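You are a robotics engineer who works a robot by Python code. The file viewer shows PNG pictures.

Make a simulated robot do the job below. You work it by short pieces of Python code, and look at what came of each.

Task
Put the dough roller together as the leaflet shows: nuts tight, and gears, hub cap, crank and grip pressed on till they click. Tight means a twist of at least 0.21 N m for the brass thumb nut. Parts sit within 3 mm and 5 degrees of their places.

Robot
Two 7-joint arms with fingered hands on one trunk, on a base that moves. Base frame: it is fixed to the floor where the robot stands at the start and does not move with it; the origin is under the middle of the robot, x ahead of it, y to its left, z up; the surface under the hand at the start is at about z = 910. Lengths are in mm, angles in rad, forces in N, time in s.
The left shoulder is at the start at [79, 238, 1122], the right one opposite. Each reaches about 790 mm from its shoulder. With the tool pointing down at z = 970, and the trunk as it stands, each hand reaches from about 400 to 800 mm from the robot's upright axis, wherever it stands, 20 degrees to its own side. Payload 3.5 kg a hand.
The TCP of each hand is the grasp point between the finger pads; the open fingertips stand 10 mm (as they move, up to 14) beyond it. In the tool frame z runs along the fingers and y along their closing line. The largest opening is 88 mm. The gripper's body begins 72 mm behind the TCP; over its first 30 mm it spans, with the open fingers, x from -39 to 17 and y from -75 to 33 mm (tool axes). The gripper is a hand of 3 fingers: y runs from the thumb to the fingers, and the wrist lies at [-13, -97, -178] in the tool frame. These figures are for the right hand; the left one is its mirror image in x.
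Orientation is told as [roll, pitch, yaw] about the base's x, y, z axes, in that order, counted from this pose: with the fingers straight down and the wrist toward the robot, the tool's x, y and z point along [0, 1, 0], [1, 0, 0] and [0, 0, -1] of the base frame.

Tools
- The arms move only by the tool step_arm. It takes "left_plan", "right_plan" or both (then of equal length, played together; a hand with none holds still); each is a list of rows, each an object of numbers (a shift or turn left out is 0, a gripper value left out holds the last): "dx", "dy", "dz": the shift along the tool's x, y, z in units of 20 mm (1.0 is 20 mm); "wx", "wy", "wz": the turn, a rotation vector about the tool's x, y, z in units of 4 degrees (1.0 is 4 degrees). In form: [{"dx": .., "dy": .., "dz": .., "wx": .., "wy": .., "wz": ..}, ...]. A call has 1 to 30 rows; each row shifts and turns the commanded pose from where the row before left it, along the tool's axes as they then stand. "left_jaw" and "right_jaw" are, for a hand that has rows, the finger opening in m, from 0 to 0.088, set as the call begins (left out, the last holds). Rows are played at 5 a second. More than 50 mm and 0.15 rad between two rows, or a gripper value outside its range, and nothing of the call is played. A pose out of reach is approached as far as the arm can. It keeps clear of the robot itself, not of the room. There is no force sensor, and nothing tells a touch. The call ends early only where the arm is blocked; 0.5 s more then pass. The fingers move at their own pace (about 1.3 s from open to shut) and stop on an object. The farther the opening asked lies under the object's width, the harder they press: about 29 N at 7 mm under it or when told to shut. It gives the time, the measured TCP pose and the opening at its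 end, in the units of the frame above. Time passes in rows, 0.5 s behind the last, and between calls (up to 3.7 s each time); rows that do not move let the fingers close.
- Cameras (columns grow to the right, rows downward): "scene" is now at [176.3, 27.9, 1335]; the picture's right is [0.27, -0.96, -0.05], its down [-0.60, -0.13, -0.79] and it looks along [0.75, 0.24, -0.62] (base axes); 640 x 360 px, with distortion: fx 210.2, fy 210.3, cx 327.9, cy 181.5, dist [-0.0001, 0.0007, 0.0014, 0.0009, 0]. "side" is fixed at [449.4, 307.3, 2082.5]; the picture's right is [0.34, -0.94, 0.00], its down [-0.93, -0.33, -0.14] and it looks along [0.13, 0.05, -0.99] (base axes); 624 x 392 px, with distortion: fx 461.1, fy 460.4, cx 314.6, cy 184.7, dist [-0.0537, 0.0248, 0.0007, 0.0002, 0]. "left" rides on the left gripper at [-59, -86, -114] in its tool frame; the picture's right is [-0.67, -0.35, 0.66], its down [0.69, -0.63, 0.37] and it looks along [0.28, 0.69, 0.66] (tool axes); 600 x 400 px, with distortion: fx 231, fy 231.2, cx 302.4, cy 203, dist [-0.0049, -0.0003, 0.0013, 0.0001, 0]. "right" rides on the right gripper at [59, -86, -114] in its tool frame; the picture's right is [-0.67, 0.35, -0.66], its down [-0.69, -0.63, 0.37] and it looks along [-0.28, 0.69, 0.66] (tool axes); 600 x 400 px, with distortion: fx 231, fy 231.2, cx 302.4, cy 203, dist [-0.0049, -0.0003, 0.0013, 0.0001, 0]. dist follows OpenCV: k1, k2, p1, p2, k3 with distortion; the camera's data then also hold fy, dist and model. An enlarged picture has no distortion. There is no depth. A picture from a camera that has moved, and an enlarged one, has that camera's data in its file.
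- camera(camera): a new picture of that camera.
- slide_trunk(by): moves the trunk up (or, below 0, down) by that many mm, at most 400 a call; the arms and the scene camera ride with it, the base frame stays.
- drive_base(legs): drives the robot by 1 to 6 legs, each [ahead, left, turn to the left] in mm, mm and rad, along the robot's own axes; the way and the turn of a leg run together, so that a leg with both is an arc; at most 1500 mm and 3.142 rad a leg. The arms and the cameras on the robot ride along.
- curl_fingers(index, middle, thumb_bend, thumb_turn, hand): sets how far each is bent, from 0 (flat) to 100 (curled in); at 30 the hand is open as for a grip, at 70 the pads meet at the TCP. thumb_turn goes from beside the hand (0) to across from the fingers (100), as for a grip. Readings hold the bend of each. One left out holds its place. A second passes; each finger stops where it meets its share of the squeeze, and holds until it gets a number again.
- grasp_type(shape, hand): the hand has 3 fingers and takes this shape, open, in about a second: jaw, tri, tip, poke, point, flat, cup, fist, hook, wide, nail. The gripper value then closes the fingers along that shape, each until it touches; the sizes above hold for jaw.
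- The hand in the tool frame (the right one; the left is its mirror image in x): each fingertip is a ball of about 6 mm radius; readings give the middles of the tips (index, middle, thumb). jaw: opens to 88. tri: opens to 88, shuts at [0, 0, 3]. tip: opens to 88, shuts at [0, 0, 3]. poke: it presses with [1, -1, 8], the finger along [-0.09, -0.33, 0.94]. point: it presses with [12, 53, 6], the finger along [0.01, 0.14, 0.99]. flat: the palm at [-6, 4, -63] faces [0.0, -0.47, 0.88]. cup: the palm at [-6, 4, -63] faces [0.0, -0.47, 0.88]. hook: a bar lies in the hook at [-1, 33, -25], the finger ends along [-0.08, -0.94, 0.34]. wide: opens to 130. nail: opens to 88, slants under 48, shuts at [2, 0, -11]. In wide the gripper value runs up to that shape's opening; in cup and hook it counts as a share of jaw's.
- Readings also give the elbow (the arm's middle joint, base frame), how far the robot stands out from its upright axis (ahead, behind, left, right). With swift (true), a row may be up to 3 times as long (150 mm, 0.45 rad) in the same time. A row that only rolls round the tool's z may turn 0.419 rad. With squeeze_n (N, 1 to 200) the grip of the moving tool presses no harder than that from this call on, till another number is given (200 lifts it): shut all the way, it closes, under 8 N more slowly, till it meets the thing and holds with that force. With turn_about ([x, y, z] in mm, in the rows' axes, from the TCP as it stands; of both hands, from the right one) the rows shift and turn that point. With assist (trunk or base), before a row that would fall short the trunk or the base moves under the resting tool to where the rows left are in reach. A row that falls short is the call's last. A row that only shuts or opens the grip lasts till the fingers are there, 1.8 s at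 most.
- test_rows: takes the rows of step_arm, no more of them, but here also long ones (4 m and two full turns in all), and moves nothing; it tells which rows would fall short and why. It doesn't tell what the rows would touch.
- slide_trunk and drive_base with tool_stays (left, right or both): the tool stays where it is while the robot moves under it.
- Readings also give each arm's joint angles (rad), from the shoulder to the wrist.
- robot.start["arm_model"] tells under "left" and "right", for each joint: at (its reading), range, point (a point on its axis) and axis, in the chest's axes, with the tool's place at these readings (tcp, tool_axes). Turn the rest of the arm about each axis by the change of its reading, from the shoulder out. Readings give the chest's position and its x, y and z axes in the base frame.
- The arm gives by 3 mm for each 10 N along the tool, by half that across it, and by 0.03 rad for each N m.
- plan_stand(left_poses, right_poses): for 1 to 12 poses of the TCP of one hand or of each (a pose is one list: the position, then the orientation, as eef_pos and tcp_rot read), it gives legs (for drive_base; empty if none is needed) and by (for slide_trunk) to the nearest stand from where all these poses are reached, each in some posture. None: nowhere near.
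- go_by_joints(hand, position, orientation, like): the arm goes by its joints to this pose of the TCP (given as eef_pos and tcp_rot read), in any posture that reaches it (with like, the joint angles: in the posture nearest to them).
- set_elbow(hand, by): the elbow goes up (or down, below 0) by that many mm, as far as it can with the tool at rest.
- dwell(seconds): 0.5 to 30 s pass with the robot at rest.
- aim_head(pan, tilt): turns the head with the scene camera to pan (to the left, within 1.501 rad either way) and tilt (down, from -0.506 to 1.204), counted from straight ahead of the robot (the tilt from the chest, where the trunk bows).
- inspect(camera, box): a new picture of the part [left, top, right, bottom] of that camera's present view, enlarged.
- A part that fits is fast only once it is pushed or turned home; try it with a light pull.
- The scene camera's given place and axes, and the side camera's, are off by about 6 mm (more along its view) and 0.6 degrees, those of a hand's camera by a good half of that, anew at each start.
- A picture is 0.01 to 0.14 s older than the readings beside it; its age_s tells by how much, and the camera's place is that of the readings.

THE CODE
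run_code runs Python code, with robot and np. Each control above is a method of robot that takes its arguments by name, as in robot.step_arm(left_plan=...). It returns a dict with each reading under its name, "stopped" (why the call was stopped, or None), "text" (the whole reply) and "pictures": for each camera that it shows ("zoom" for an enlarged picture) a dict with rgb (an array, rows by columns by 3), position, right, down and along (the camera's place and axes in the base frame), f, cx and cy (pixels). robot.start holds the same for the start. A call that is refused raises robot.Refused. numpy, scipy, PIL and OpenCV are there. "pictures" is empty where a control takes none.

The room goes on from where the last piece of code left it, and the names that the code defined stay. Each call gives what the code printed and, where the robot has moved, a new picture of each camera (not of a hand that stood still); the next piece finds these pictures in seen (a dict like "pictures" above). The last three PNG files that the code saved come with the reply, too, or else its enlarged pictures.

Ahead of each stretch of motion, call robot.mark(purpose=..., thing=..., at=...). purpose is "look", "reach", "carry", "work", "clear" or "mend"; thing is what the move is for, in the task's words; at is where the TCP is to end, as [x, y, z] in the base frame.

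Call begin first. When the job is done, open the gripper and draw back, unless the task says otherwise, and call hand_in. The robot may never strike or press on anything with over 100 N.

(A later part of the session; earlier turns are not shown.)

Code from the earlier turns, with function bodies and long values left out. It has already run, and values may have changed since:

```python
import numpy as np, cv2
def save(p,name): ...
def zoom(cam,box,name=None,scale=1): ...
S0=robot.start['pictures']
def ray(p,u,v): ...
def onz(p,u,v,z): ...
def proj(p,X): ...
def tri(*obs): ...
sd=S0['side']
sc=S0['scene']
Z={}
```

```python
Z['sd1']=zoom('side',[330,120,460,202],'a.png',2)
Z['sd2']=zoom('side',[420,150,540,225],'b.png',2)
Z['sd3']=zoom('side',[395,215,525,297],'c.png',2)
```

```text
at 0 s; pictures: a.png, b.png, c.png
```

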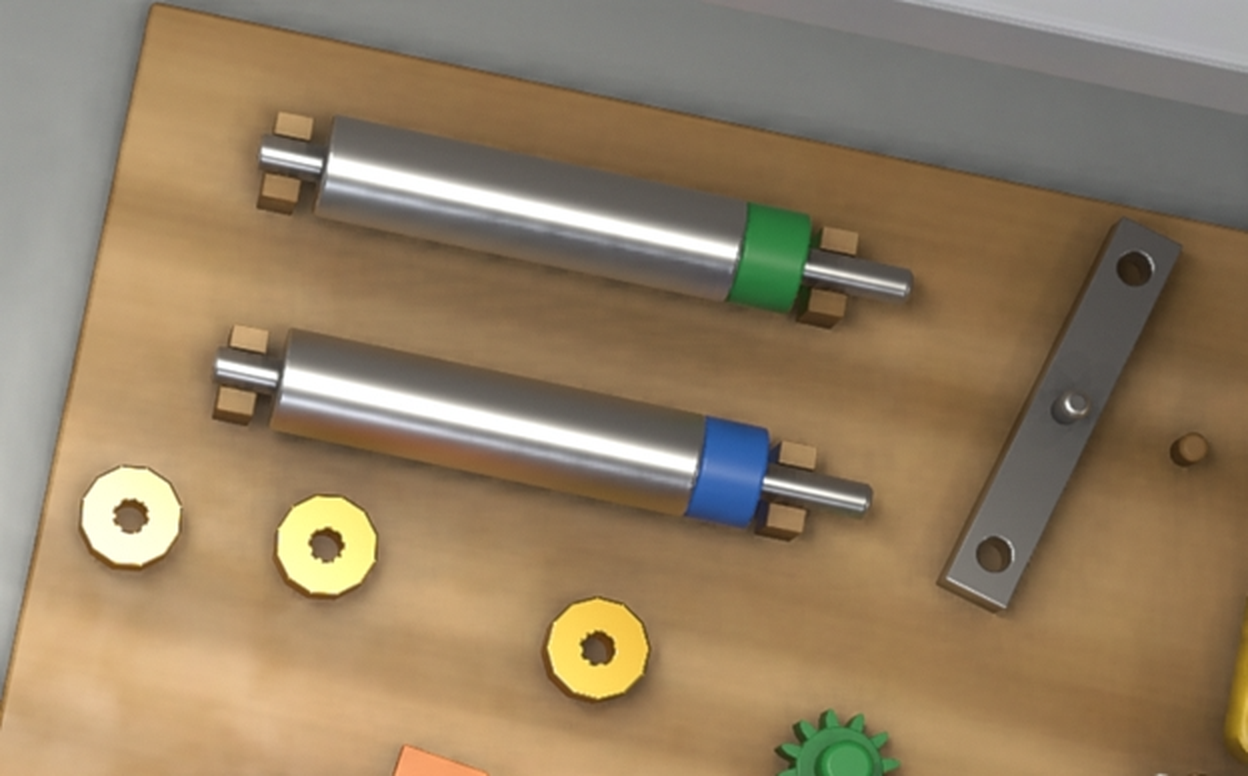

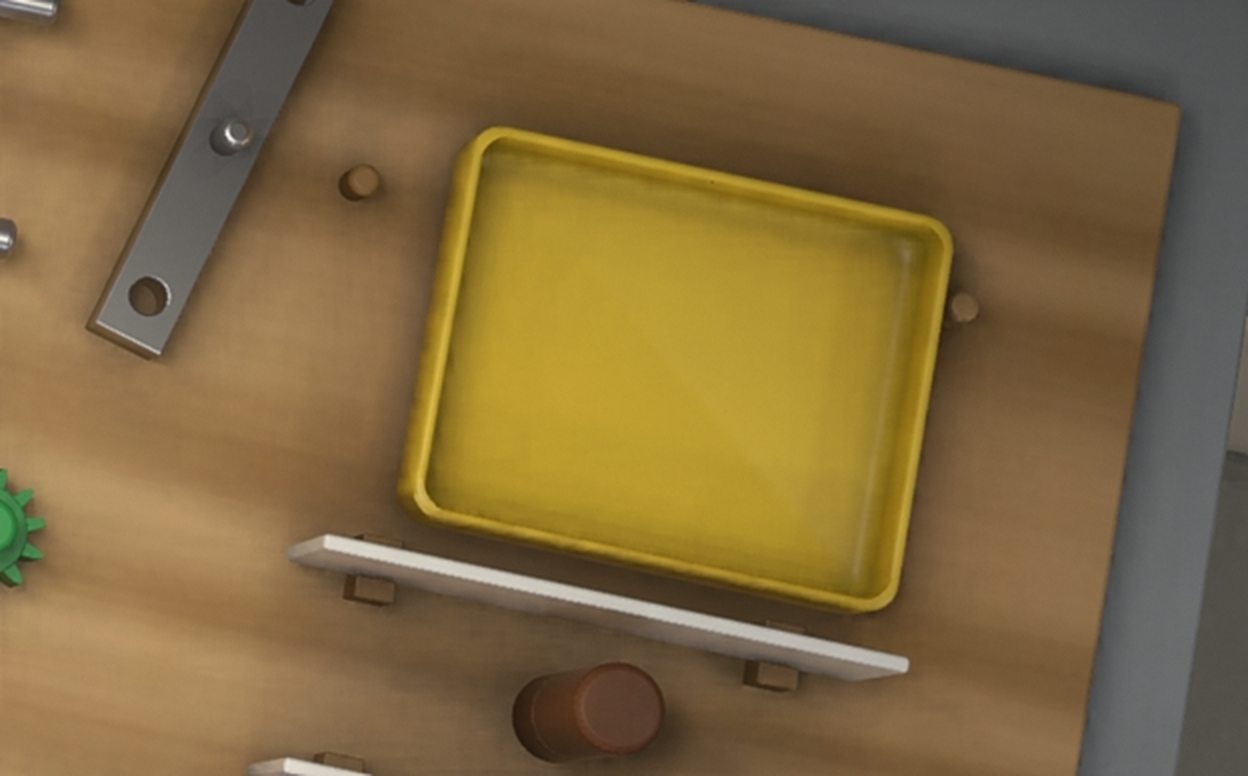

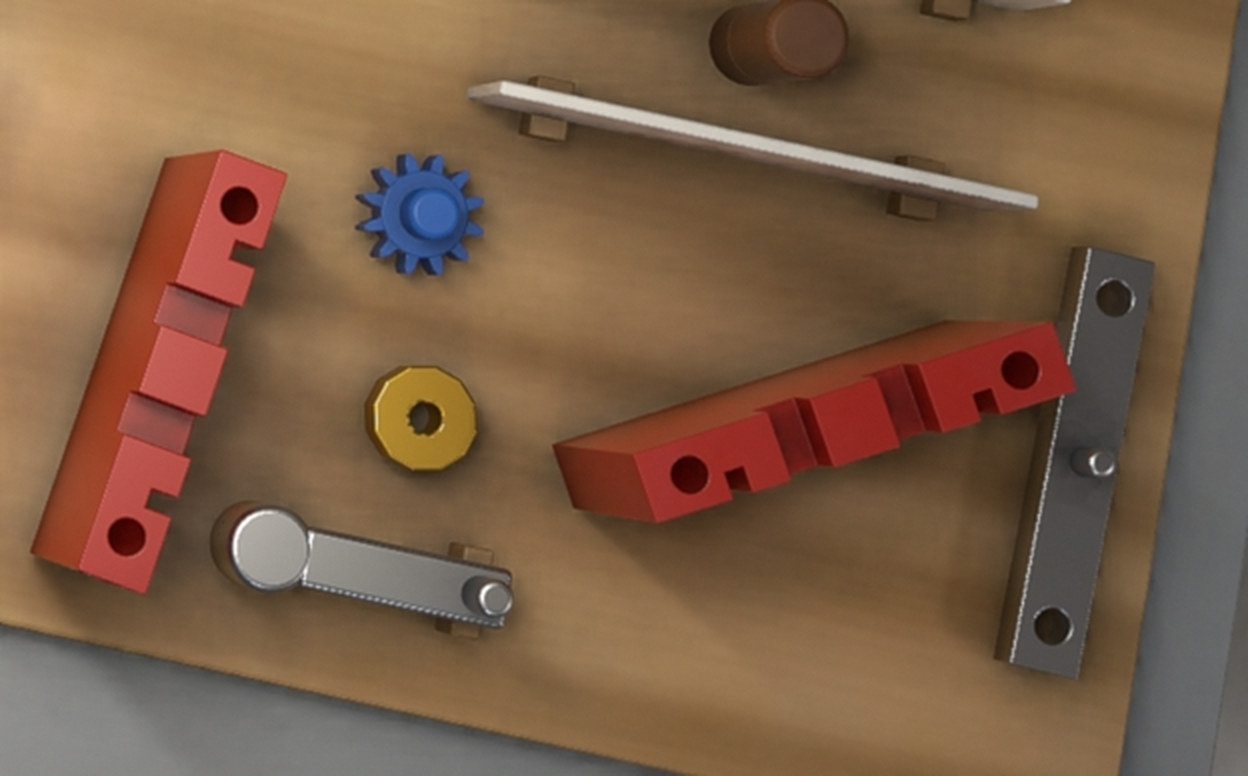

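```python
Z['sd4']=zoom('side',[310,180,440,262+10],'a.png',2)
Z['sc4']=zoom('scene',[250,185,360,255],'b.png',2)
Z['sd5']=zoom('side',[155,65,265,135])
Z['sc5']=zoom('scene',[205,135,275,215],'c.png',2)
for k in Z: print(k,Z[k]['rgb'].shape,Z[k]['f'],Z[k]['cx'],Z[k]['cy'])
```

```text
sc1 (358, 640, 3) 1344.7 306.7 169.6
sc2 (358, 640, 3) 1346.1 -205.0 137.9
sc3 (358, 640, 3) 1235.0 14.4 -78.7
sd1 (388, 624, 3) 2168.2 -68.2 306.7
sd2 (388, 624, 3) 2350.7 -538.8 179.9
sd3 (388, 624, 3) 2147.7 -371.6 -141.6
sd4 (388, 624, 3) 1933.3 57.4 19.8
sc4 (358, 640, 3) 1077.5 437.3 -17.9
sd5 (388, 624, 3) 2510.9 886.2 659.7
sc5 (358, 640, 3) 940.9 714.0 208.6
at 0 s; pictures: a.png, b.png, c.png
```

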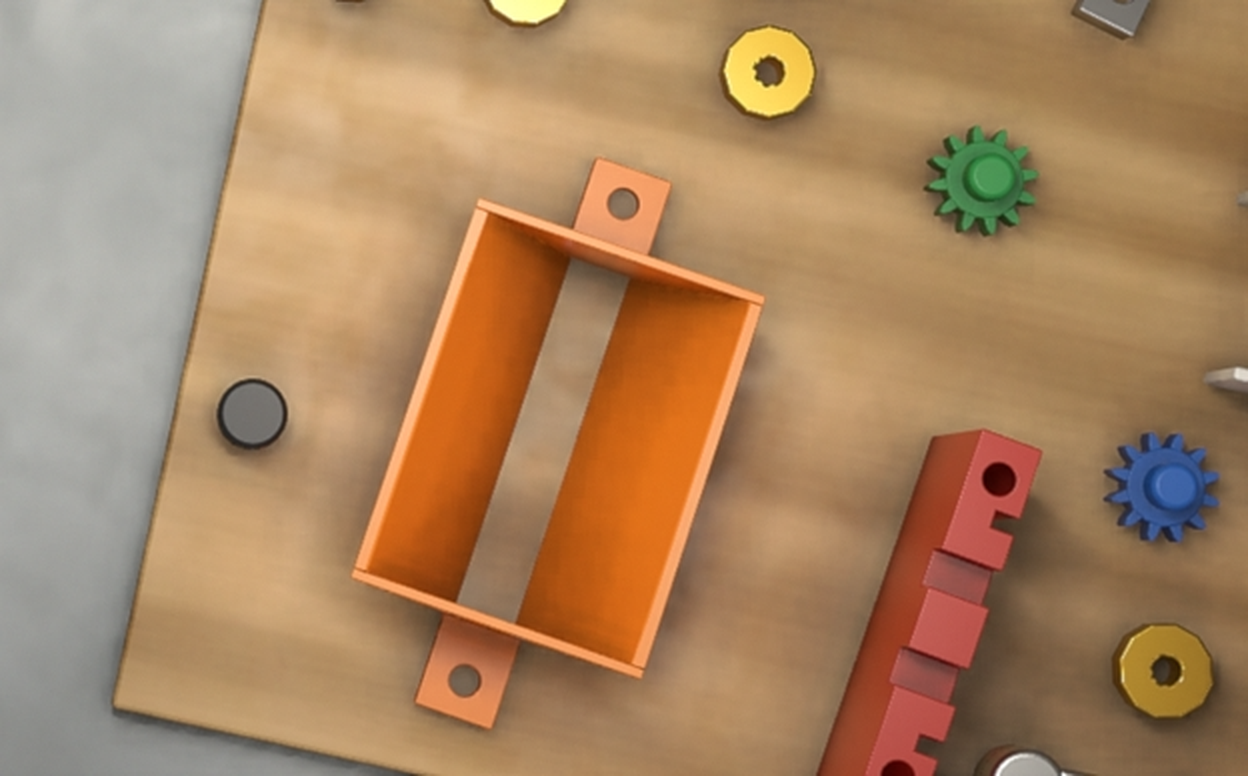

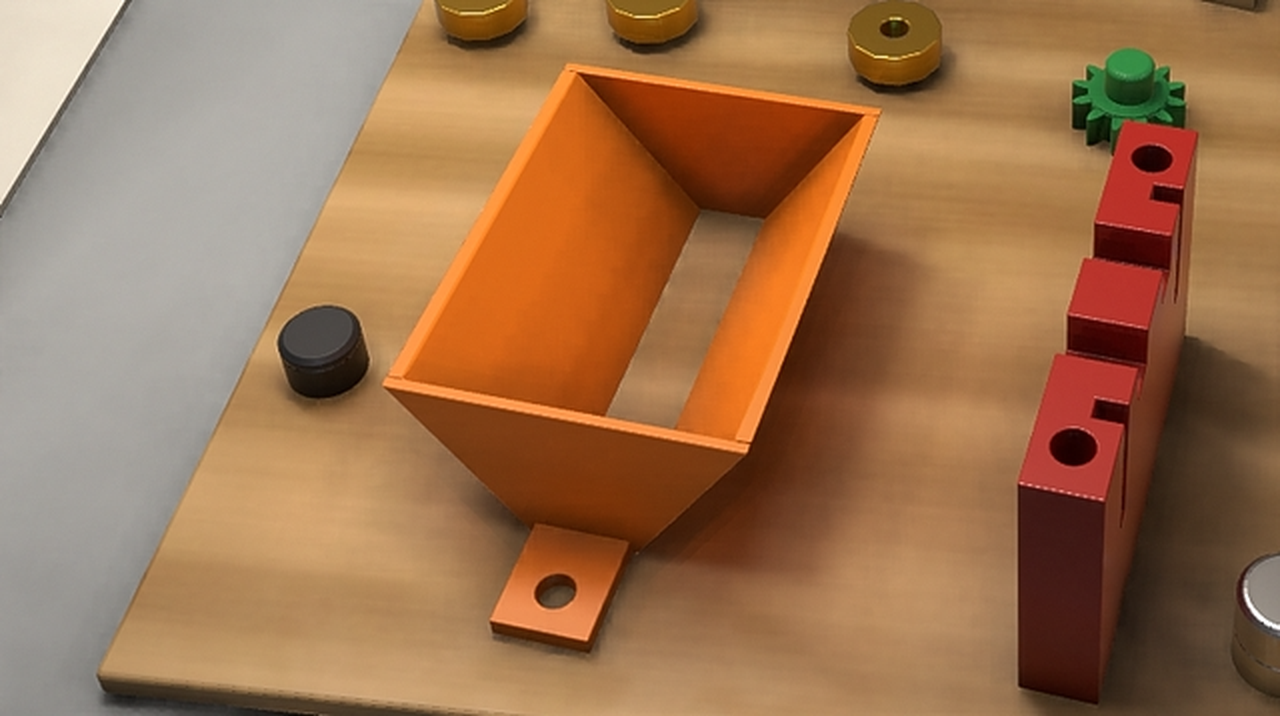

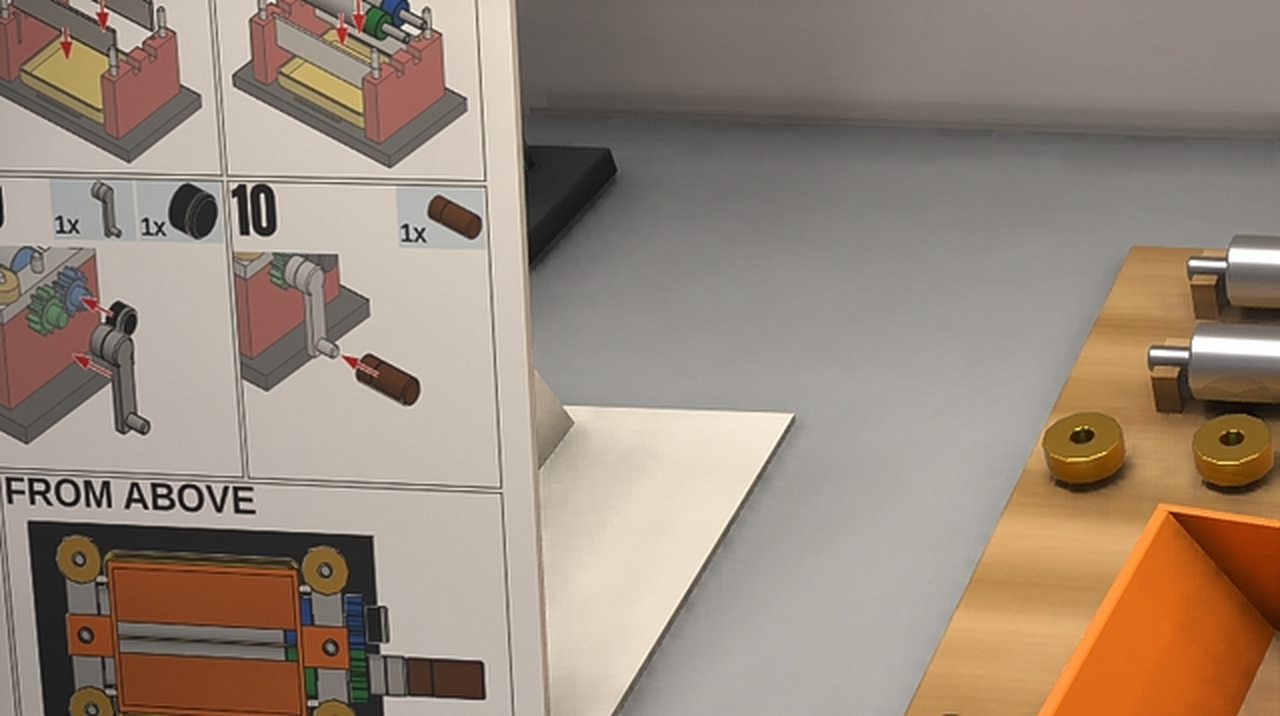

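```python
Z['r1']=zoom('right',[90,50,260,165],'a.png',2)
Z['r2']=zoom('right',[115,160,295,290],'b.png',2)
Z['r3']=zoom('right',[10,80,180,195],'c.png',2)
```

```text
at 0 s; pictures: a.png, b.png, c.png
```

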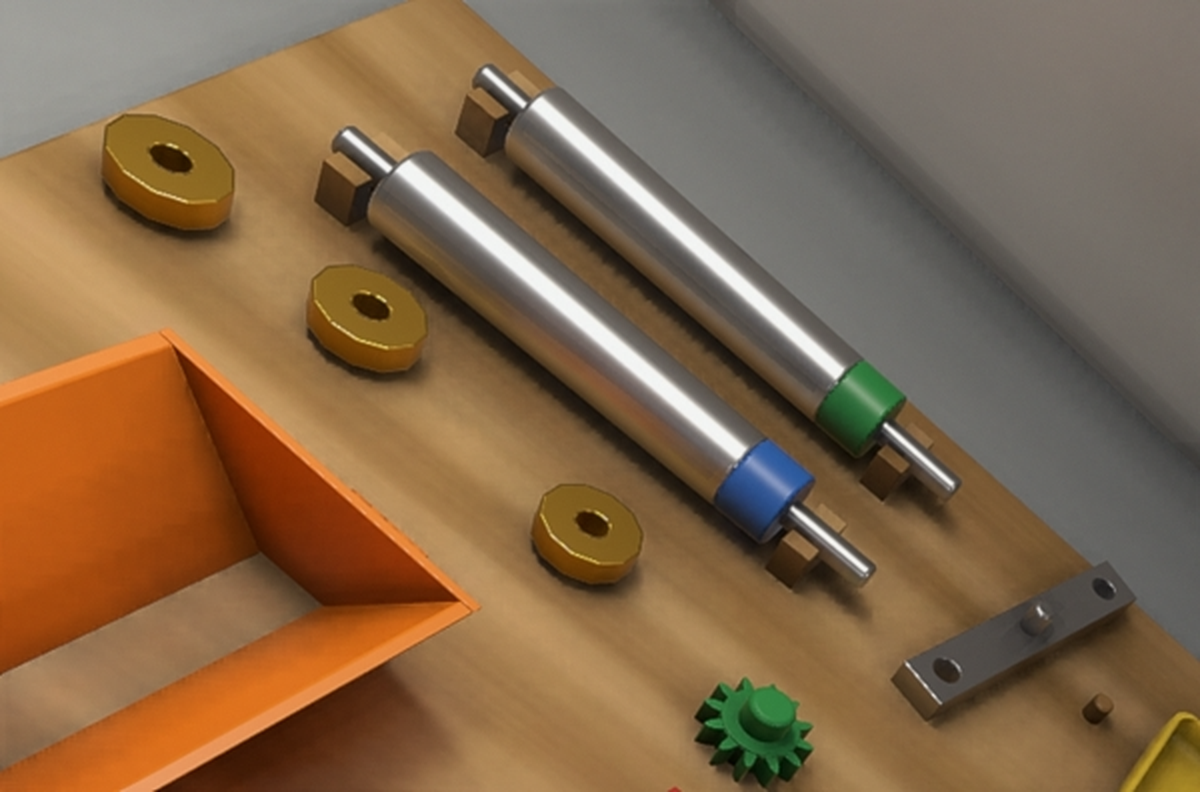

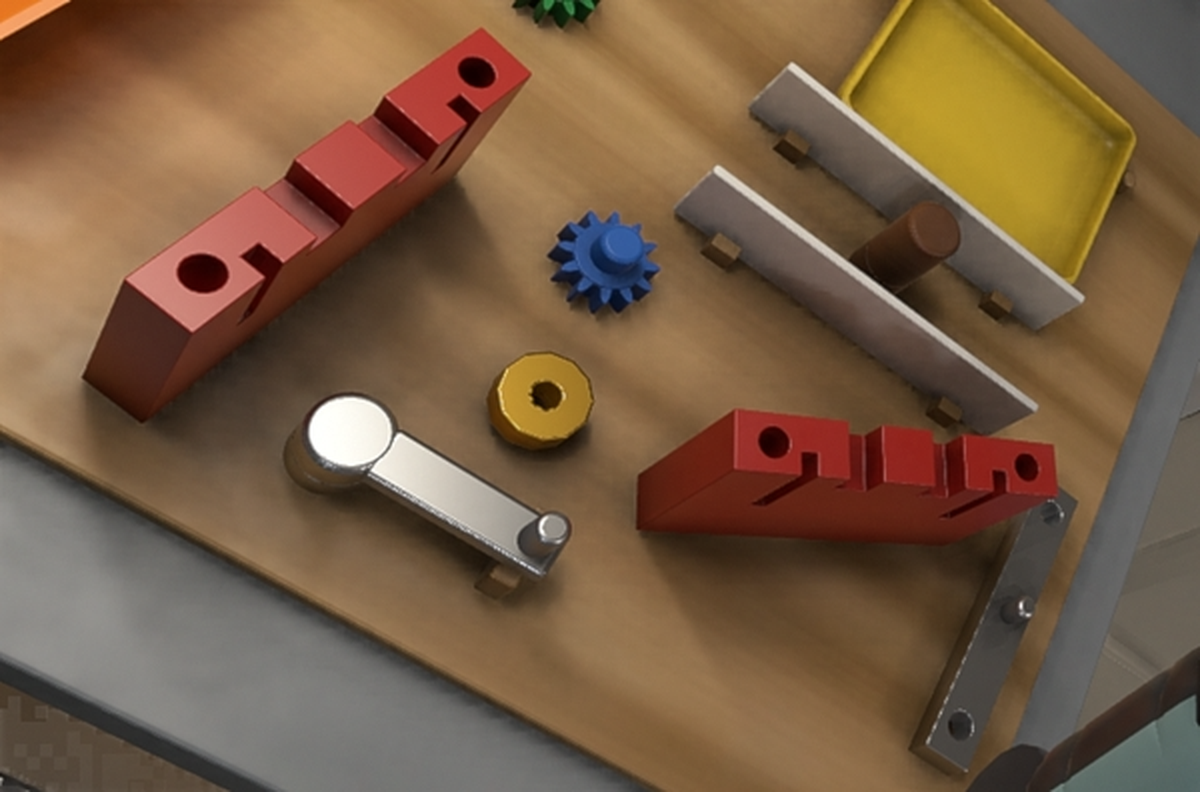

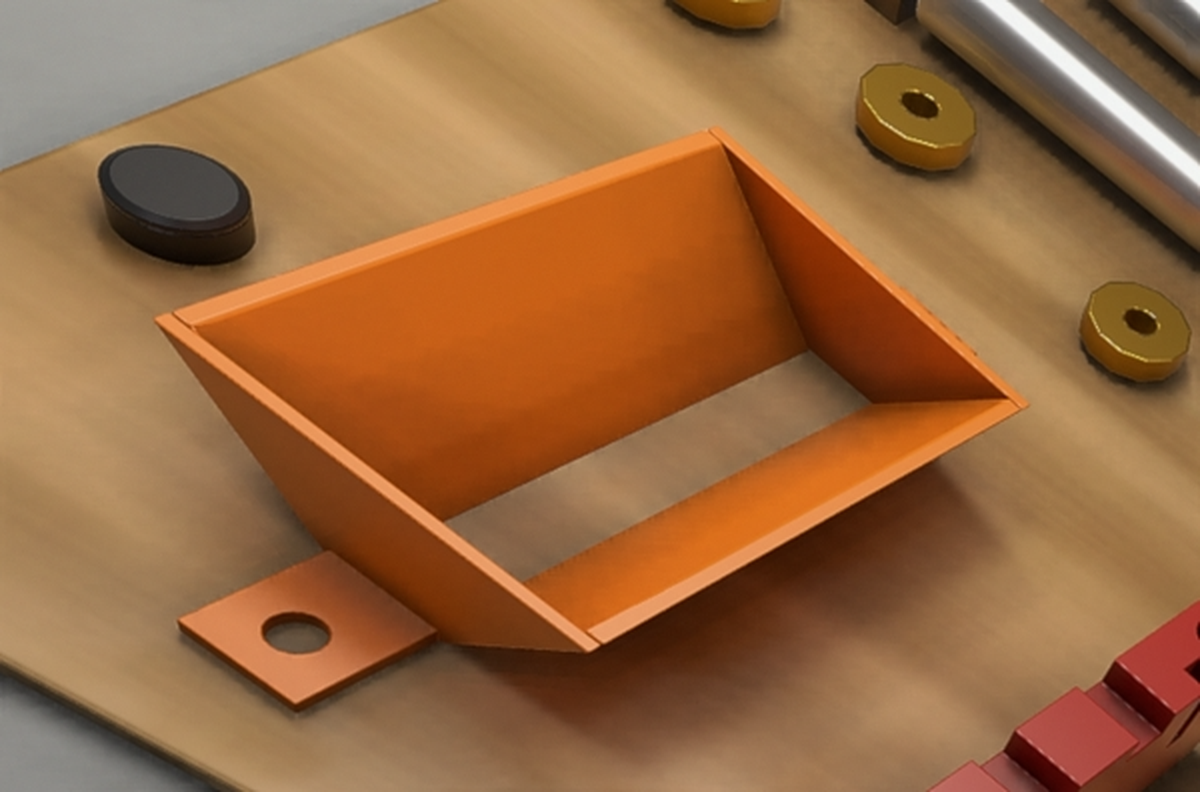

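```python
Z['l1']=zoom('left',[330,45,540,185],'a.png',2)
Z['l2']=zoom('left',[390,110,600,250],'b.png',2)
```

```text
at 0 s; pictures: a.png, b.png
```

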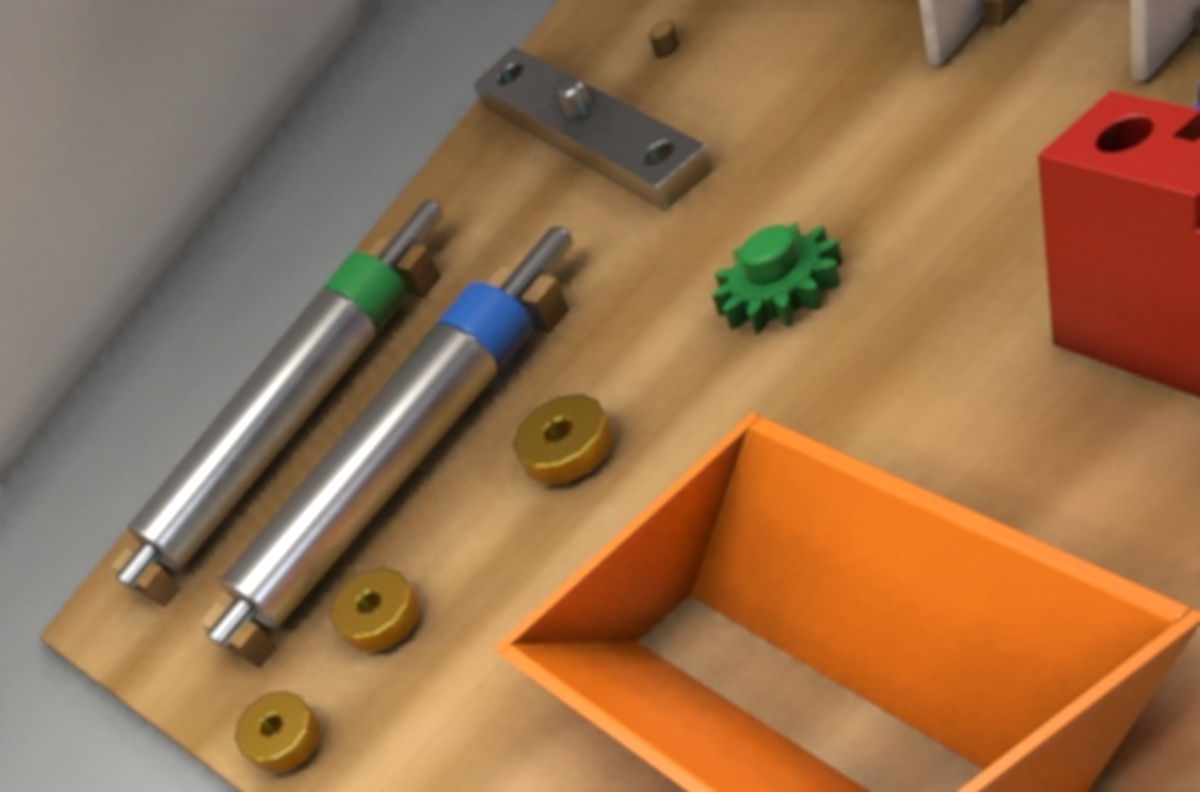

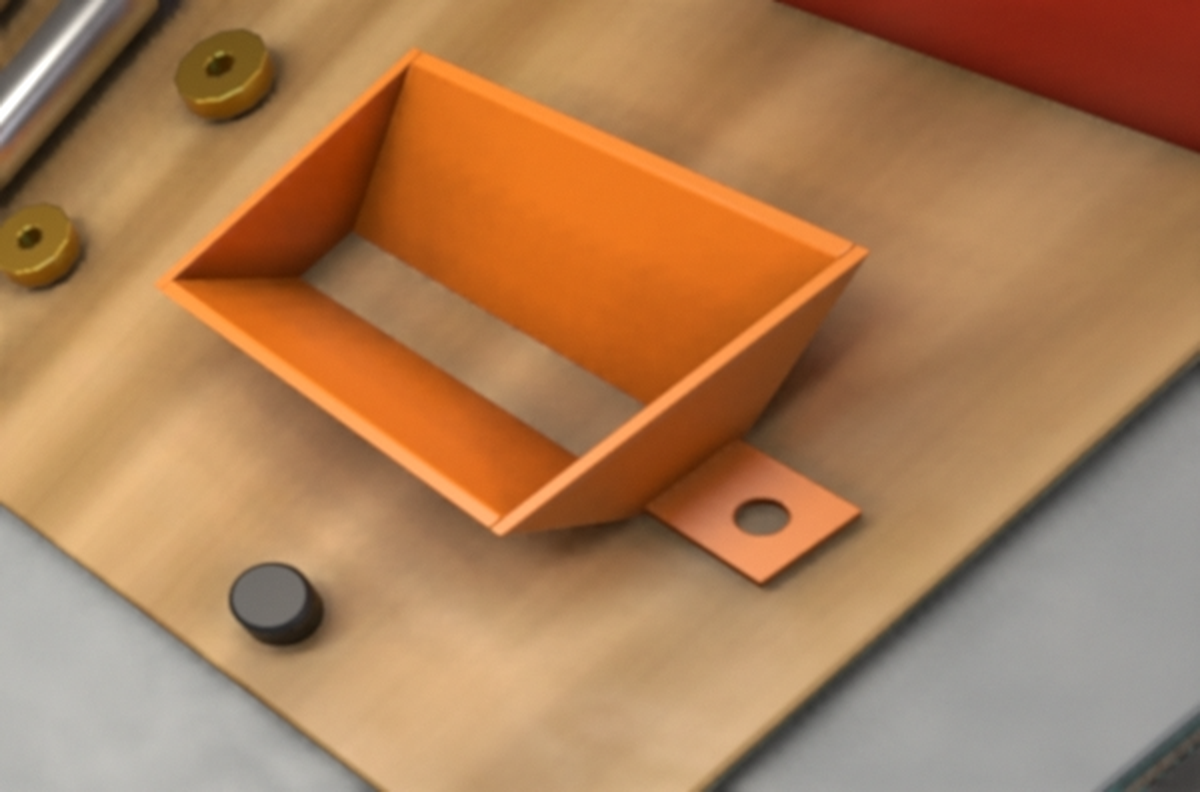

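```python
from scipy.optimize import least_squares
from scipy.spatial.transform import Rotation as Rot
for k in Z:
    Z[k]['cam']={'sc':'scene','sd':'side'}.get(k[:2],{'r':'right','l':'left'}.get(k[0]))
    Z[k]['grp']=Z[k]['cam']+'0'; Z[k]['sc']=2
OBS={}
def add(name,**kw):
    for k,(U,V) in kw.items():
        OBS.setdefault(name,{})[k]=(U,V)
add('n1',sc1=(119,365),sd1=(130,516),r1=(171,157),l1=(272,725))
add('n2',sc1=(333,368),sd1=(326,545),r1=(371,306),l1=(369,601),r3=(919,104),l2=(30,236))
add('n3',sc1=(639,418),sd1=(597,649),r1=(592,522),l1=(558,429),sd4=(769,71),sc4=(895,28),r3=(1142,321),l2=(220,63))
add('n4',sc3=(679,429),sd3=(424,417),r2=(545,395),sd4=(1165,670))
add('bAn',sc1=(1066,323),sd1=(995,554),r1=(947,670),l1=(657,152),sd2=(150,296),sc2=(43,260))
add('bAf',sc1=(1155,136),sd1=(1136,268),r1=(1104,588),l1=(510,73),sc2=(132,72))
add('fAf',sc1=(959,581),sc3=(346,65),sd3=(239,205),r2=(477,72),l1=(1124,134),sd4=(999,479),sc4=(1152,158))
add('fAn',sc3=(256,397),sd3=(126,537),r2=(202,273),sc4=(1073,446))
add('fBl',sc3=(1008,264),sd3=(689,474),r2=(774,442))
add('fBr',sc2=(1067,586),sd3=(1020,370),r2=(1027,467))
add('bBf',sd3=(1115,298),r2=(1051,513)); add('bBn',sd3=(1054,626),r2=(961,724))
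add('hn',sd4=(465,680),sc4=(556,591),r3=(297,633),l2=(762,516))
add('cap',sd4=(252,413),sc4=(320,335),r3=(173,183),l2=(270,597))
add('hfl',sd4=(479,199),sc4=(567,64),r3=(716,127),l2=(157,286))
add('hfr',sd4=(765,297),sc4=(881,110),r3=(1028,405),l2=(415,48))
add('hnl',sd4=(353,577),sc4=(384,385),r3=(156,319),l2=(499,535))
add('hnr',sd4=(641,677),sc4=(748,452),r3=(590,651),l2=(868,253))
add('gg',sc1=(932,462),sd4=(989,178),r1=(772,706),l1=(768,247))
add('gb',sc3=(625,208),sd3=(434,212),r2=(622,243))
add('ch',sc3=(505,560),sd3=(270,547),r2=(350,431))
add('cp',sc3=(821,542),sd3=(493,598),r2=(552,527))
add('grip',sc2=(632,401),sd2=(620,708),r2=(935,229))
CAMS=['scene','side','right','left']
CAL={c:np.zeros(6) for c in CAMS}; GRP={}
def camRt(p,cal=None,g=None):
    R=np.array([p['right'],p['down'],p['along']],float).T
    u,_,vt=np.linalg.svd(R);R=u@vt
    t=np.array(p['position'],float)
    c=CAL[p['cam']] if cal is None else cal
    if g is None: g=GRP.get(p.get('grp'),np.zeros(6))
    c=c+g
    return R@Rot.from_rotvec(c[3:]).as_matrix(), t+R@c[:3]
def P(p,X,cal=None,g=None):
    "project to displayed (scaled) pixel coords"
    R,t=camRt(p,cal,g); c=(np.atleast_2d(X)-t)@R; s=p.get('sc',1)
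    uv=np.stack([c[:,0]/c[:,2]*p['f']+p['cx'],c[:,1]/c[:,2]*p['f']+p['cy']],1)
    uv=(uv+0.5)*s-0.5
    return uv[0] if np.ndim(X)==1 else uv
def RAY(p,U,V):
    if isinstance(p,str): p=Z[p]
    R,t=camRt(p); s=p.get('sc',1); u=(U+.5)/s-.5; v=(V+.5)/s-.5
    d=R@np.array([(u-p['cx'])/p['f'],(v-p['cy'])/p['f'],1]); return t,d/np.linalg.norm(d)
def ONZ(p,U,V,z):
    o,d=RAY(p,U,V); return o+d*(z-o[2])/d[2]
def TRI(**kw):
    A=np.zeros((3,3));b=np.zeros(3);rs=[]
    for k,(U,V) in kw.items():
        o,d=RAY(k,U,V);M=np.eye(3)-np.outer(d,d);A+=M;b+=M@o;rs.append((o,M))
    X=np.linalg.solve(A,b)
    return X,[round(float(np.linalg.norm(M@(X-o))),2) for o,M in rs]
PT={}
SAMEZ=[['n1','n2','n3','n4'],['bAn','bAf','bBf','bBn'],['fAf','fAn','fBl','fBr'],['hfl','hfr','hnl','hnr'],['gg','gb']]
GSIG={'scene':(0.7,0.001),'right':(0.7,0.001),'left':(0.7,0.001)}
def BA(verbose=True):
    names=[n for n in OBS if len({Z[k]['grp'] for k in OBS[n]})>=2]
    grps=sorted({Z[k]['grp'] for n in names for k in OBS[n] if Z[k]['cam']!='side'})
    gc={Z[k]['grp']:Z[k]['cam'] for k in Z}
    x0=np.concatenate([CAL[c] for c in CAMS]+[GRP.get(g,np.zeros(6)) for g in grps]+[PT[n] if n in PT else TRI(**OBS[n])[0] for n in names])
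    sig={'scene':[4,4,7,.007,.007,.007],'side':[4,4,7,.007,.007,.007],'right':[2.3,2.3,4,.004,.004,.004],'left':[2.3,2.3,4,.004,.004,.004]}
    byp={}
    for i,n in enumerate(names):
        for k,uv in OBS[n].items(): byp.setdefault(k,[]).append((i,uv))
    def un(x):
        cal={c:x[6*i:6*i+6] for i,c in enumerate(CAMS)}
        gr={g:x[24+6*i:30+6*i] for i,g in enumerate(grps)}
        return cal,gr,x[24+6*len(grps):].reshape(-1,3)
    def res(x,det=False):
        cal,gr,X=un(x); r=[];D=[]
        for k,l in byp.items():
            p=Z[k]; e=P(p,X[[i for i,_ in l]],cal[p['cam']],gr.get(p['grp'],np.zeros(6)))-np.array([uv for _,uv in l])
            r.append((e/1.2).ravel())
            if det: D+=[(names[i],k,ee) for (i,_),ee in zip(l,e)]
        if det: return D
        for c in CAMS: r.append(cal[c]/sig[c])
        for g in grps: a,b=GSIG[gc[g]]; r.append(gr[g]/np.array([a,a,a,b,b,b]))
        for s in SAMEZ:
            z=np.array([X[names.index(n),2] for n in s if n in names]); r.append((z-z.mean())/0.1)
        return np.concatenate(r)
    s=least_squares(res,x0,x_scale='jac')
    cal,gr,X=un(s.x); CAL.update(cal); GRP.update(gr); PT.update(dict(zip(names,X)))
    D=res(s.x,True)
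    if verbose:
        print('rms px',np.sqrt(np.mean([e@e/2 for _,_,e in D])))
        for n,k,e in D:
            if np.linalg.norm(e)>3: print('  out',n,k,e)
        cov=np.linalg.inv(s.jac.T@s.jac); sd_=np.sqrt(np.diag(cov))
        for i,c in enumerate(CAMS): print(c,CAL[c][:3],np.round(np.degrees(CAL[c][3:]),2).tolist(),'sd',sd_[6*i:6*i+3])
        for g in grps: print(' ',g,np.round(GRP[g][:3],2).tolist(),np.round(np.degrees(GRP[g][3:]),3).tolist())
        print('pt sd',sd_[-3:])
BA()
for n in PT: print(n,PT[n])
d=lambda a,b:np.linalg.norm(PT[a]-PT[b])
print(d('bAn','bAf'),d('bBn','bBf'),d('fAf','fAn'),d('fBl','fBr'),d('ch','cp'),d('hfl','hfr'),d('hfl','hnl'))
```

```text
rms px 0.6529902315573616
scene [-7.  -4.5  3.9] [0.15, 0.44, 0.04] sd [1.9 2.  2.4]
side [-1.3 -1.9  0.4] [-0.31, -0.17, 0.13] sd [2.8 3.2 5.2]
right [1.  2.3 1.1] [-0.02, 0.25, 0.08] sd [1.7 1.7 2.4]
left [ 1.  -0.2  0.3] [-0.27, -0.3, -0.13] sd [1.7 1.7 2.6]
  left0 [0.09, -0.02, 0.01] [-0.017, -0.018, -0.008]
  right0 [0.09, 0.22, 0.03] [-0.001, 0.016, 0.005]
  scene0 [-0.21, -0.14, 0.04] [0.003, 0.009, 0.001]
pt sd [3.5 2.4 3.9]
n1 [640.1 304.3 932.4]
n2 [650.2 252.3 932.4]
n3 [647.8 175.  932.4]
n4 [518.2  10.2 932.4]
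bAn [707.9  82.4 930.1]
bAf [794.9  70.4 930.1]
fAf [549.9  84.7 988.2]
fAn [461.8  86.2 988.2]
fBl [523.7 -42.2 988.2]
fBr [ 576.2 -113.   988.2]
bBf [ 609.4 -153.8  930.1]
bBn [ 522.  -162.6  930.1]
hn [446.7 202.2 923.1]
cap [499.7 287.6 931.3]
hfl [578.7 246.5 962.8]
hfr [579.5 159.4 962.8]
hnl [464.1 246.  962.8]
hnr [464.6 158.8 962.8]
gg [638.2 104.2 939.4]
gb [569.8  25.6 939.5]
ch [472.2  40.2 941.1]
cp [479.  -14.7 955.2]
grip [643.4 -46.3 962.7]
87.83533686394394 87.82880819424547 88.12744893199645 88.14764547686184 57.08151566183206 87.16328596263462 114.63535349954411
at 0 s; pictures: none, as the robot has not moved
```

```python
def zz(key,cam,box,fn=None,grp=None,sc=2):
    p=zoom(cam,[int(round(b)) for b in box],fn,sc); p['cam']=cam; p['sc']=sc
    p['grp']=grp or (cam+'0' if cam=='side' else cam+str(GID[cam])); Z[key]=p; return p
GID={'scene':0,'left':0,'right':0}
bbl=ONZ('sd1',153,5,920); bbr=ONZ('sd2',1180,105,920); bfl=ONZ('sd4',114,706,920)
print(bbl,bbr,bfl, np.degrees(np.arctan2(*(bbl-bfl)[[1,0]])),np.degrees(np.arctan2(*(bbl-bbr)[[1,0]]))-90)
print('board fl',TRI(sd4=(114,706),sc4=(99,677)),'bl',TRI(sd1=(153,5),sc1=(190,95)),'br',TRI(sd2=(1180,105),sc2=(986,106)))
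print('frame bottoms',TRI(sc3=(194,671),r2=(83,377),sd3=(32,553)),TRI(sc3=(284,689),r2=(143,421)),TRI(sc3=(918,552),r2=(637,530),sd3=(572,507)))
zz('sd6','side',[230,100,360,240],'a.png')
zz('sd7','side',[80,60,260,172],'b.png')
zz('sc6','scene',[190,90,300,240],'c.png')
```

```text
[778.7 344.9 920. ] [ 842.3 -148.5  920. ] [405.  297.5 920. ] 7.2405707108769395 7.33743685053814
board fl (array([404.7, 297.6, 917.1]), [0.19, 0.19]) bl (array([779.5, 345. , 917.3]), [0.01, 0.01]) br (array([ 843.2, -149.6,  917.1]), [0.03, 0.03])
frame bottoms (array([450.1,  94.6, 919. ]), [0.44, 0.19, 0.38]) (array([450.7,  77.6, 917.9]), [0.02, 0.02]) (array([509.7, -38.2, 918.4]), [0.18, 0.45, 0.45])
at 0 s; pictures: a.png, b.png, c.png
```

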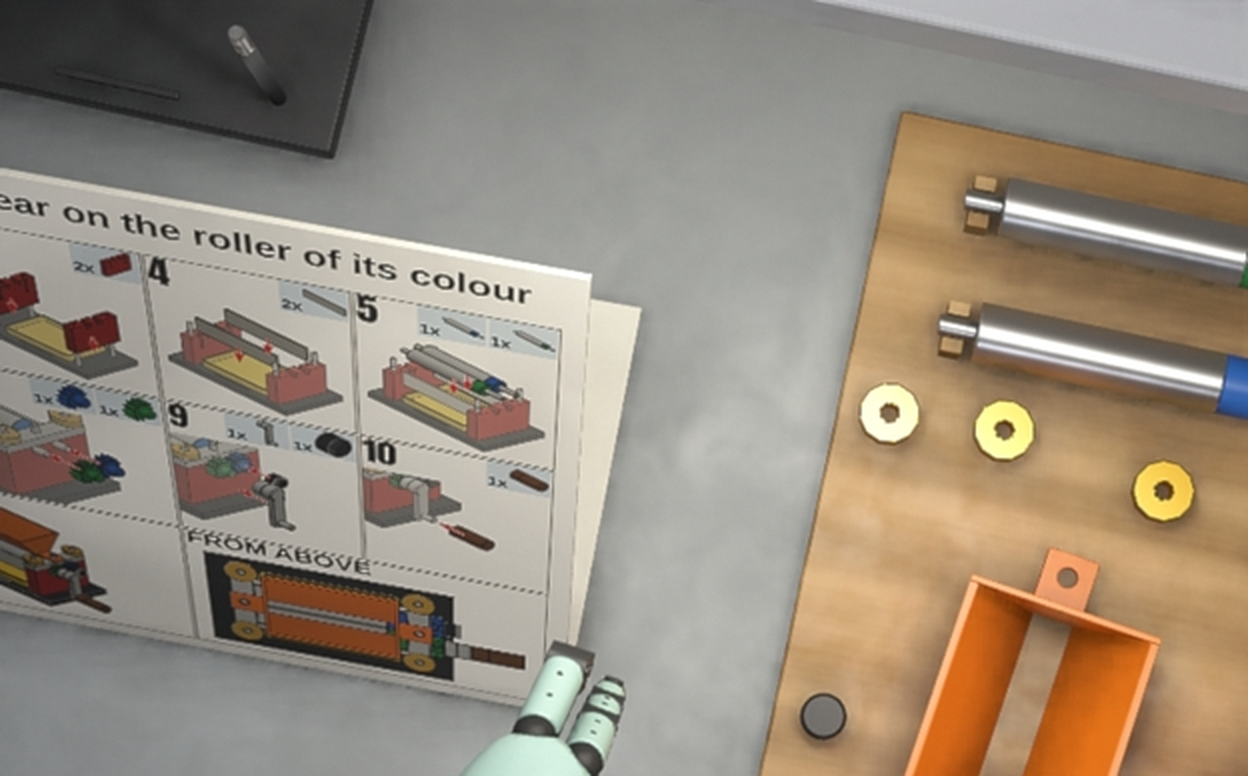

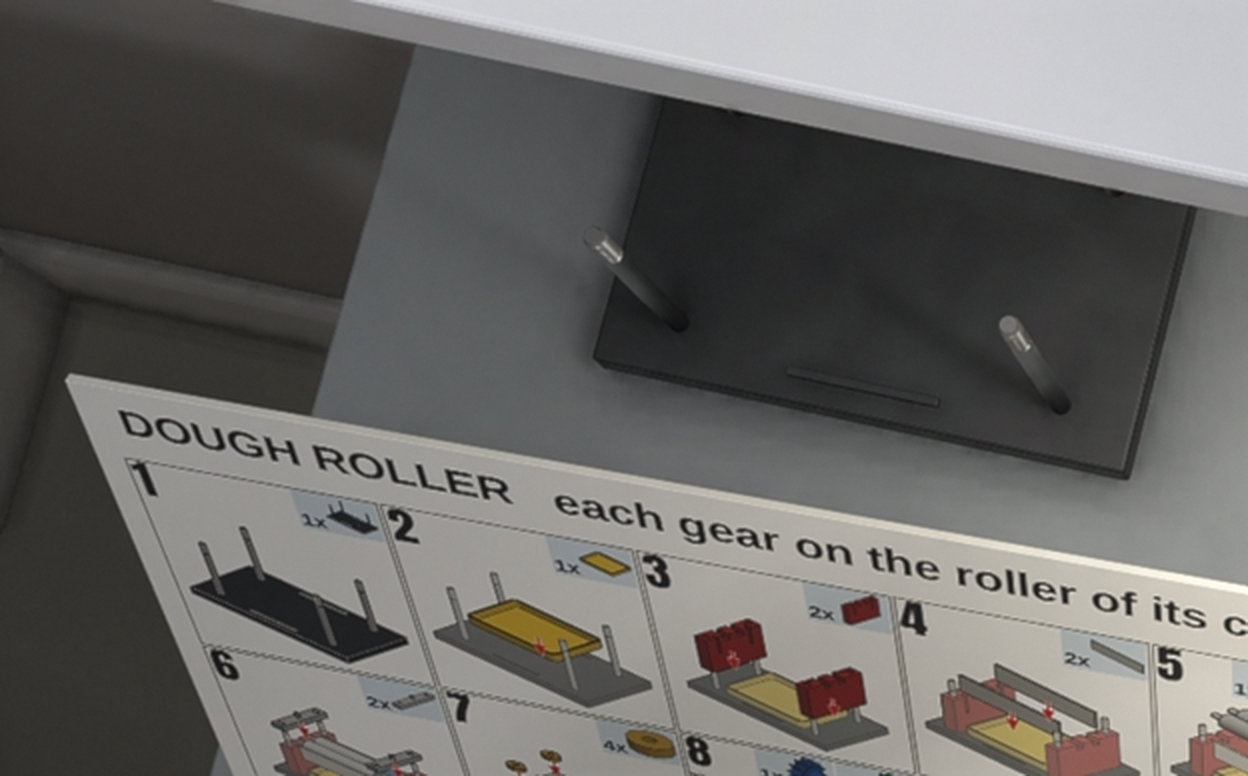

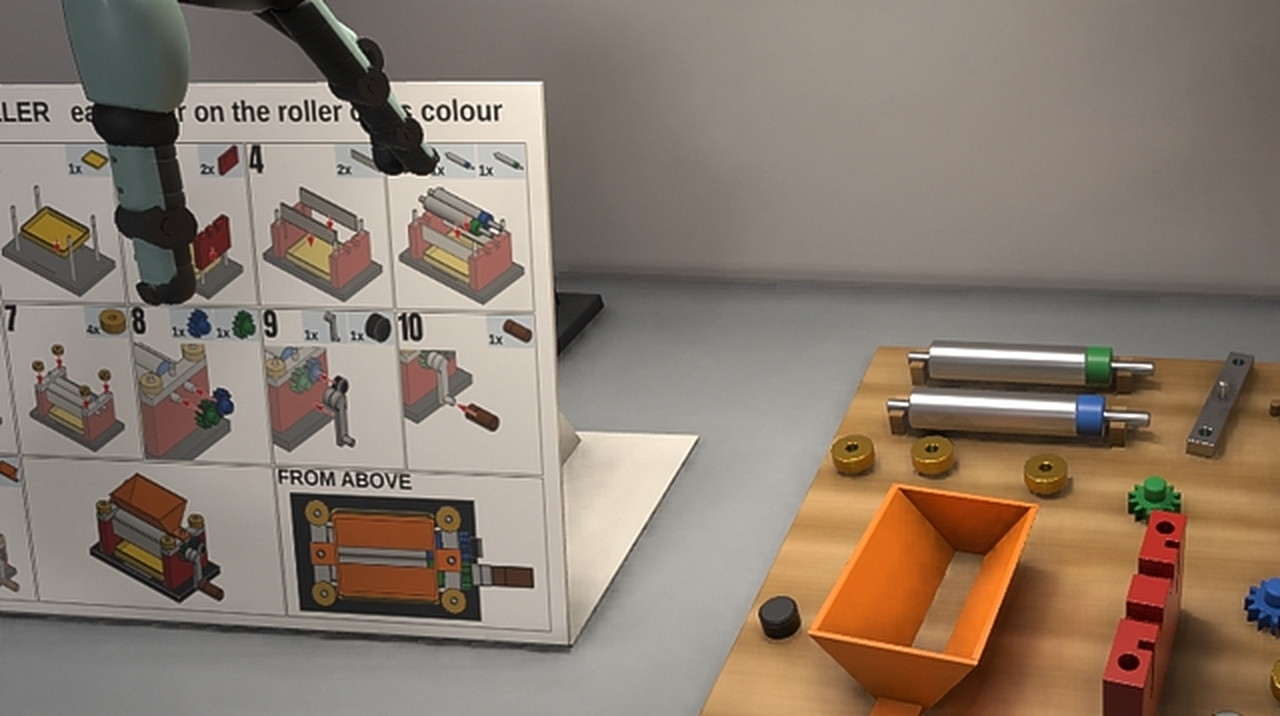

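```python
TH=np.radians(7.3)
RT=Rot.from_rotvec([0,0,TH]).as_matrix()
T=lambda X:np.array(X,float)@RT      # base -> table
B=lambda X:np.array(X,float)@RT.T    # table -> base
Z['sd5'].update(cam='side',grp='side0',sc=2)
zt=912
print('leaf top right',T(TRI(sd6=(591,275),sc6=(541,82))[0]),TRI(sd6=(591,275),sc6=(541,82))[1])
print('foot br',T(TRI(sd6=(641,308),sc6=(699,436))[0]))
print('foot fr',T(ONZ('sc6',571,645,zt)),'strut',T(ONZ('sc6',581,440,zt+3)))
print('leaf top left',T(ONZ('sd7',68,377,1175)))
print('wall',T(ONZ('sc6',600,275,zt)),T(ONZ('sc6',1200,295,zt)))
print('base br top',T(ONZ('sc5',610,149,zt+12)),'bot',T(ONZ('sc5',617,169,zt)))
for n,uv in dict(fl=(130,506),fr=(980,688),sl=(263,452),sr=(876,585),sbl=(355,110),sbr=(962,238),rib1=(440,530),rib2=(678,580)).items(): print(n,T(ONZ('sd5',*uv,zt+12)))
for z in (1020,1025,1030): print('stud tops',T(ONZ('sd5',126,315,z)),T(ONZ('sd5',794,458,z)))
for n in PT: print(n,T(PT[n]))
print('board',T(bbl),T(bbr),T(bfl))
def ONZs(cam,u,v,z):
    p=dict(S0[cam]); o,d=ray(p,u,v); R0=np.array([p['right'],p['down'],p['along']]).T
    p['cam']=cam; R,t=camRt(p); d=R@(R0.T@d); return t+d*(z-t[2])/d[2]
print('table',T(ONZs('side',96,233,zt)),T(ONZs('scene',511,301,zt)),T(ONZs('scene',38,245,zt)))
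print('shelf ray',T(ONZ('sd7',1000,170,zt)),T(camRt(Z['sd7'])[1]))
```

```text
leaf top right [ 660.9  343.2 1174.6] [0.25, 0.25]
foot br [701.  343.6 912.9]
foot fr [512.  339.6 912. ] strut [686.9 424.9 915. ]
leaf top left [ 647.4  761.6 1175. ]
wall [923.9 532.6 912. ] [922.9  -3.5 912. ]
base br top [869.  500.1 924. ] bot [871.6 501.9 912. ]
fl [742.2 708.5 924. ]
fr [741.6 500.4 924. ]
sl [761.7 680.8 924. ]
sr [760.8 530.3 924. ]
sbl [848.6 680.3 924. ]
sbr [848.2 530.2 924. ]
rib1 [752.  634.9 924. ]
rib2 [752.1 576.6 924. ]
stud tops [ 762.7  682.2 1020. ] [ 762.   531.2 1020. ]
stud tops [ 761.4  680.2 1025. ] [ 760.7  529.9 1025. ]
stud tops [ 760.1  678.1 1030. ] [ 759.4  528.6 1030. ]
n1 [673.6 220.5 932.4]
n2 [676.9 167.6 932.4]
n3 [664.8  91.2 932.4]
n4 [515.2 -55.8 932.4]
bAn [712.7  -8.2 930.1]
bAf [797.4 -31.2 930.1]
fAf [556.2  14.2 988.2]
fAn [469.   26.8 988.2]
fBl [ 514.1 -108.4  988.2]
fBr [ 557.2 -185.3  988.2]
bBf [ 584.9 -229.9  930.1]
bBn [ 497.1 -227.6  930.1]
hn [468.7 143.8 923.1]
cap [532.2 221.8 931.3]
hfl [605.4 171.  962.8]
hfr [595.   84.4 962.8]
hnl [491.6 185.  962.8]
hnr [481.   98.5 962.8]
gg [646.2  22.2 939.4]
gb [568.4 -47.  939.5]
ch [473.5 -20.1 941.1]
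cp [473.3 -75.4 955.2]
grip [ 632.3 -127.7  962.7]
board [816.2 243.2 920. ] [ 816.6 -254.3  920. ] [439.5 243.6 920. ]
table [395.6 806.  912. ] [ 396.  -278.8  912. ] [399.4 807.5 912. ]
shelf ray [850.1 578.2 912. ] [ 486.4  249.4 2082.4]
at 0 s; pictures: none, as the robot has not moved
```

```python
zz('sd8','side',[230,250,530,392],'a.png')
zz('sc7','scene',[100,200,560,360],'b.png')
p=zz('sd9','side',[0,0,624,392],'c.png')
```

```text
at 0 s; pictures: a.png, b.png, c.png
```

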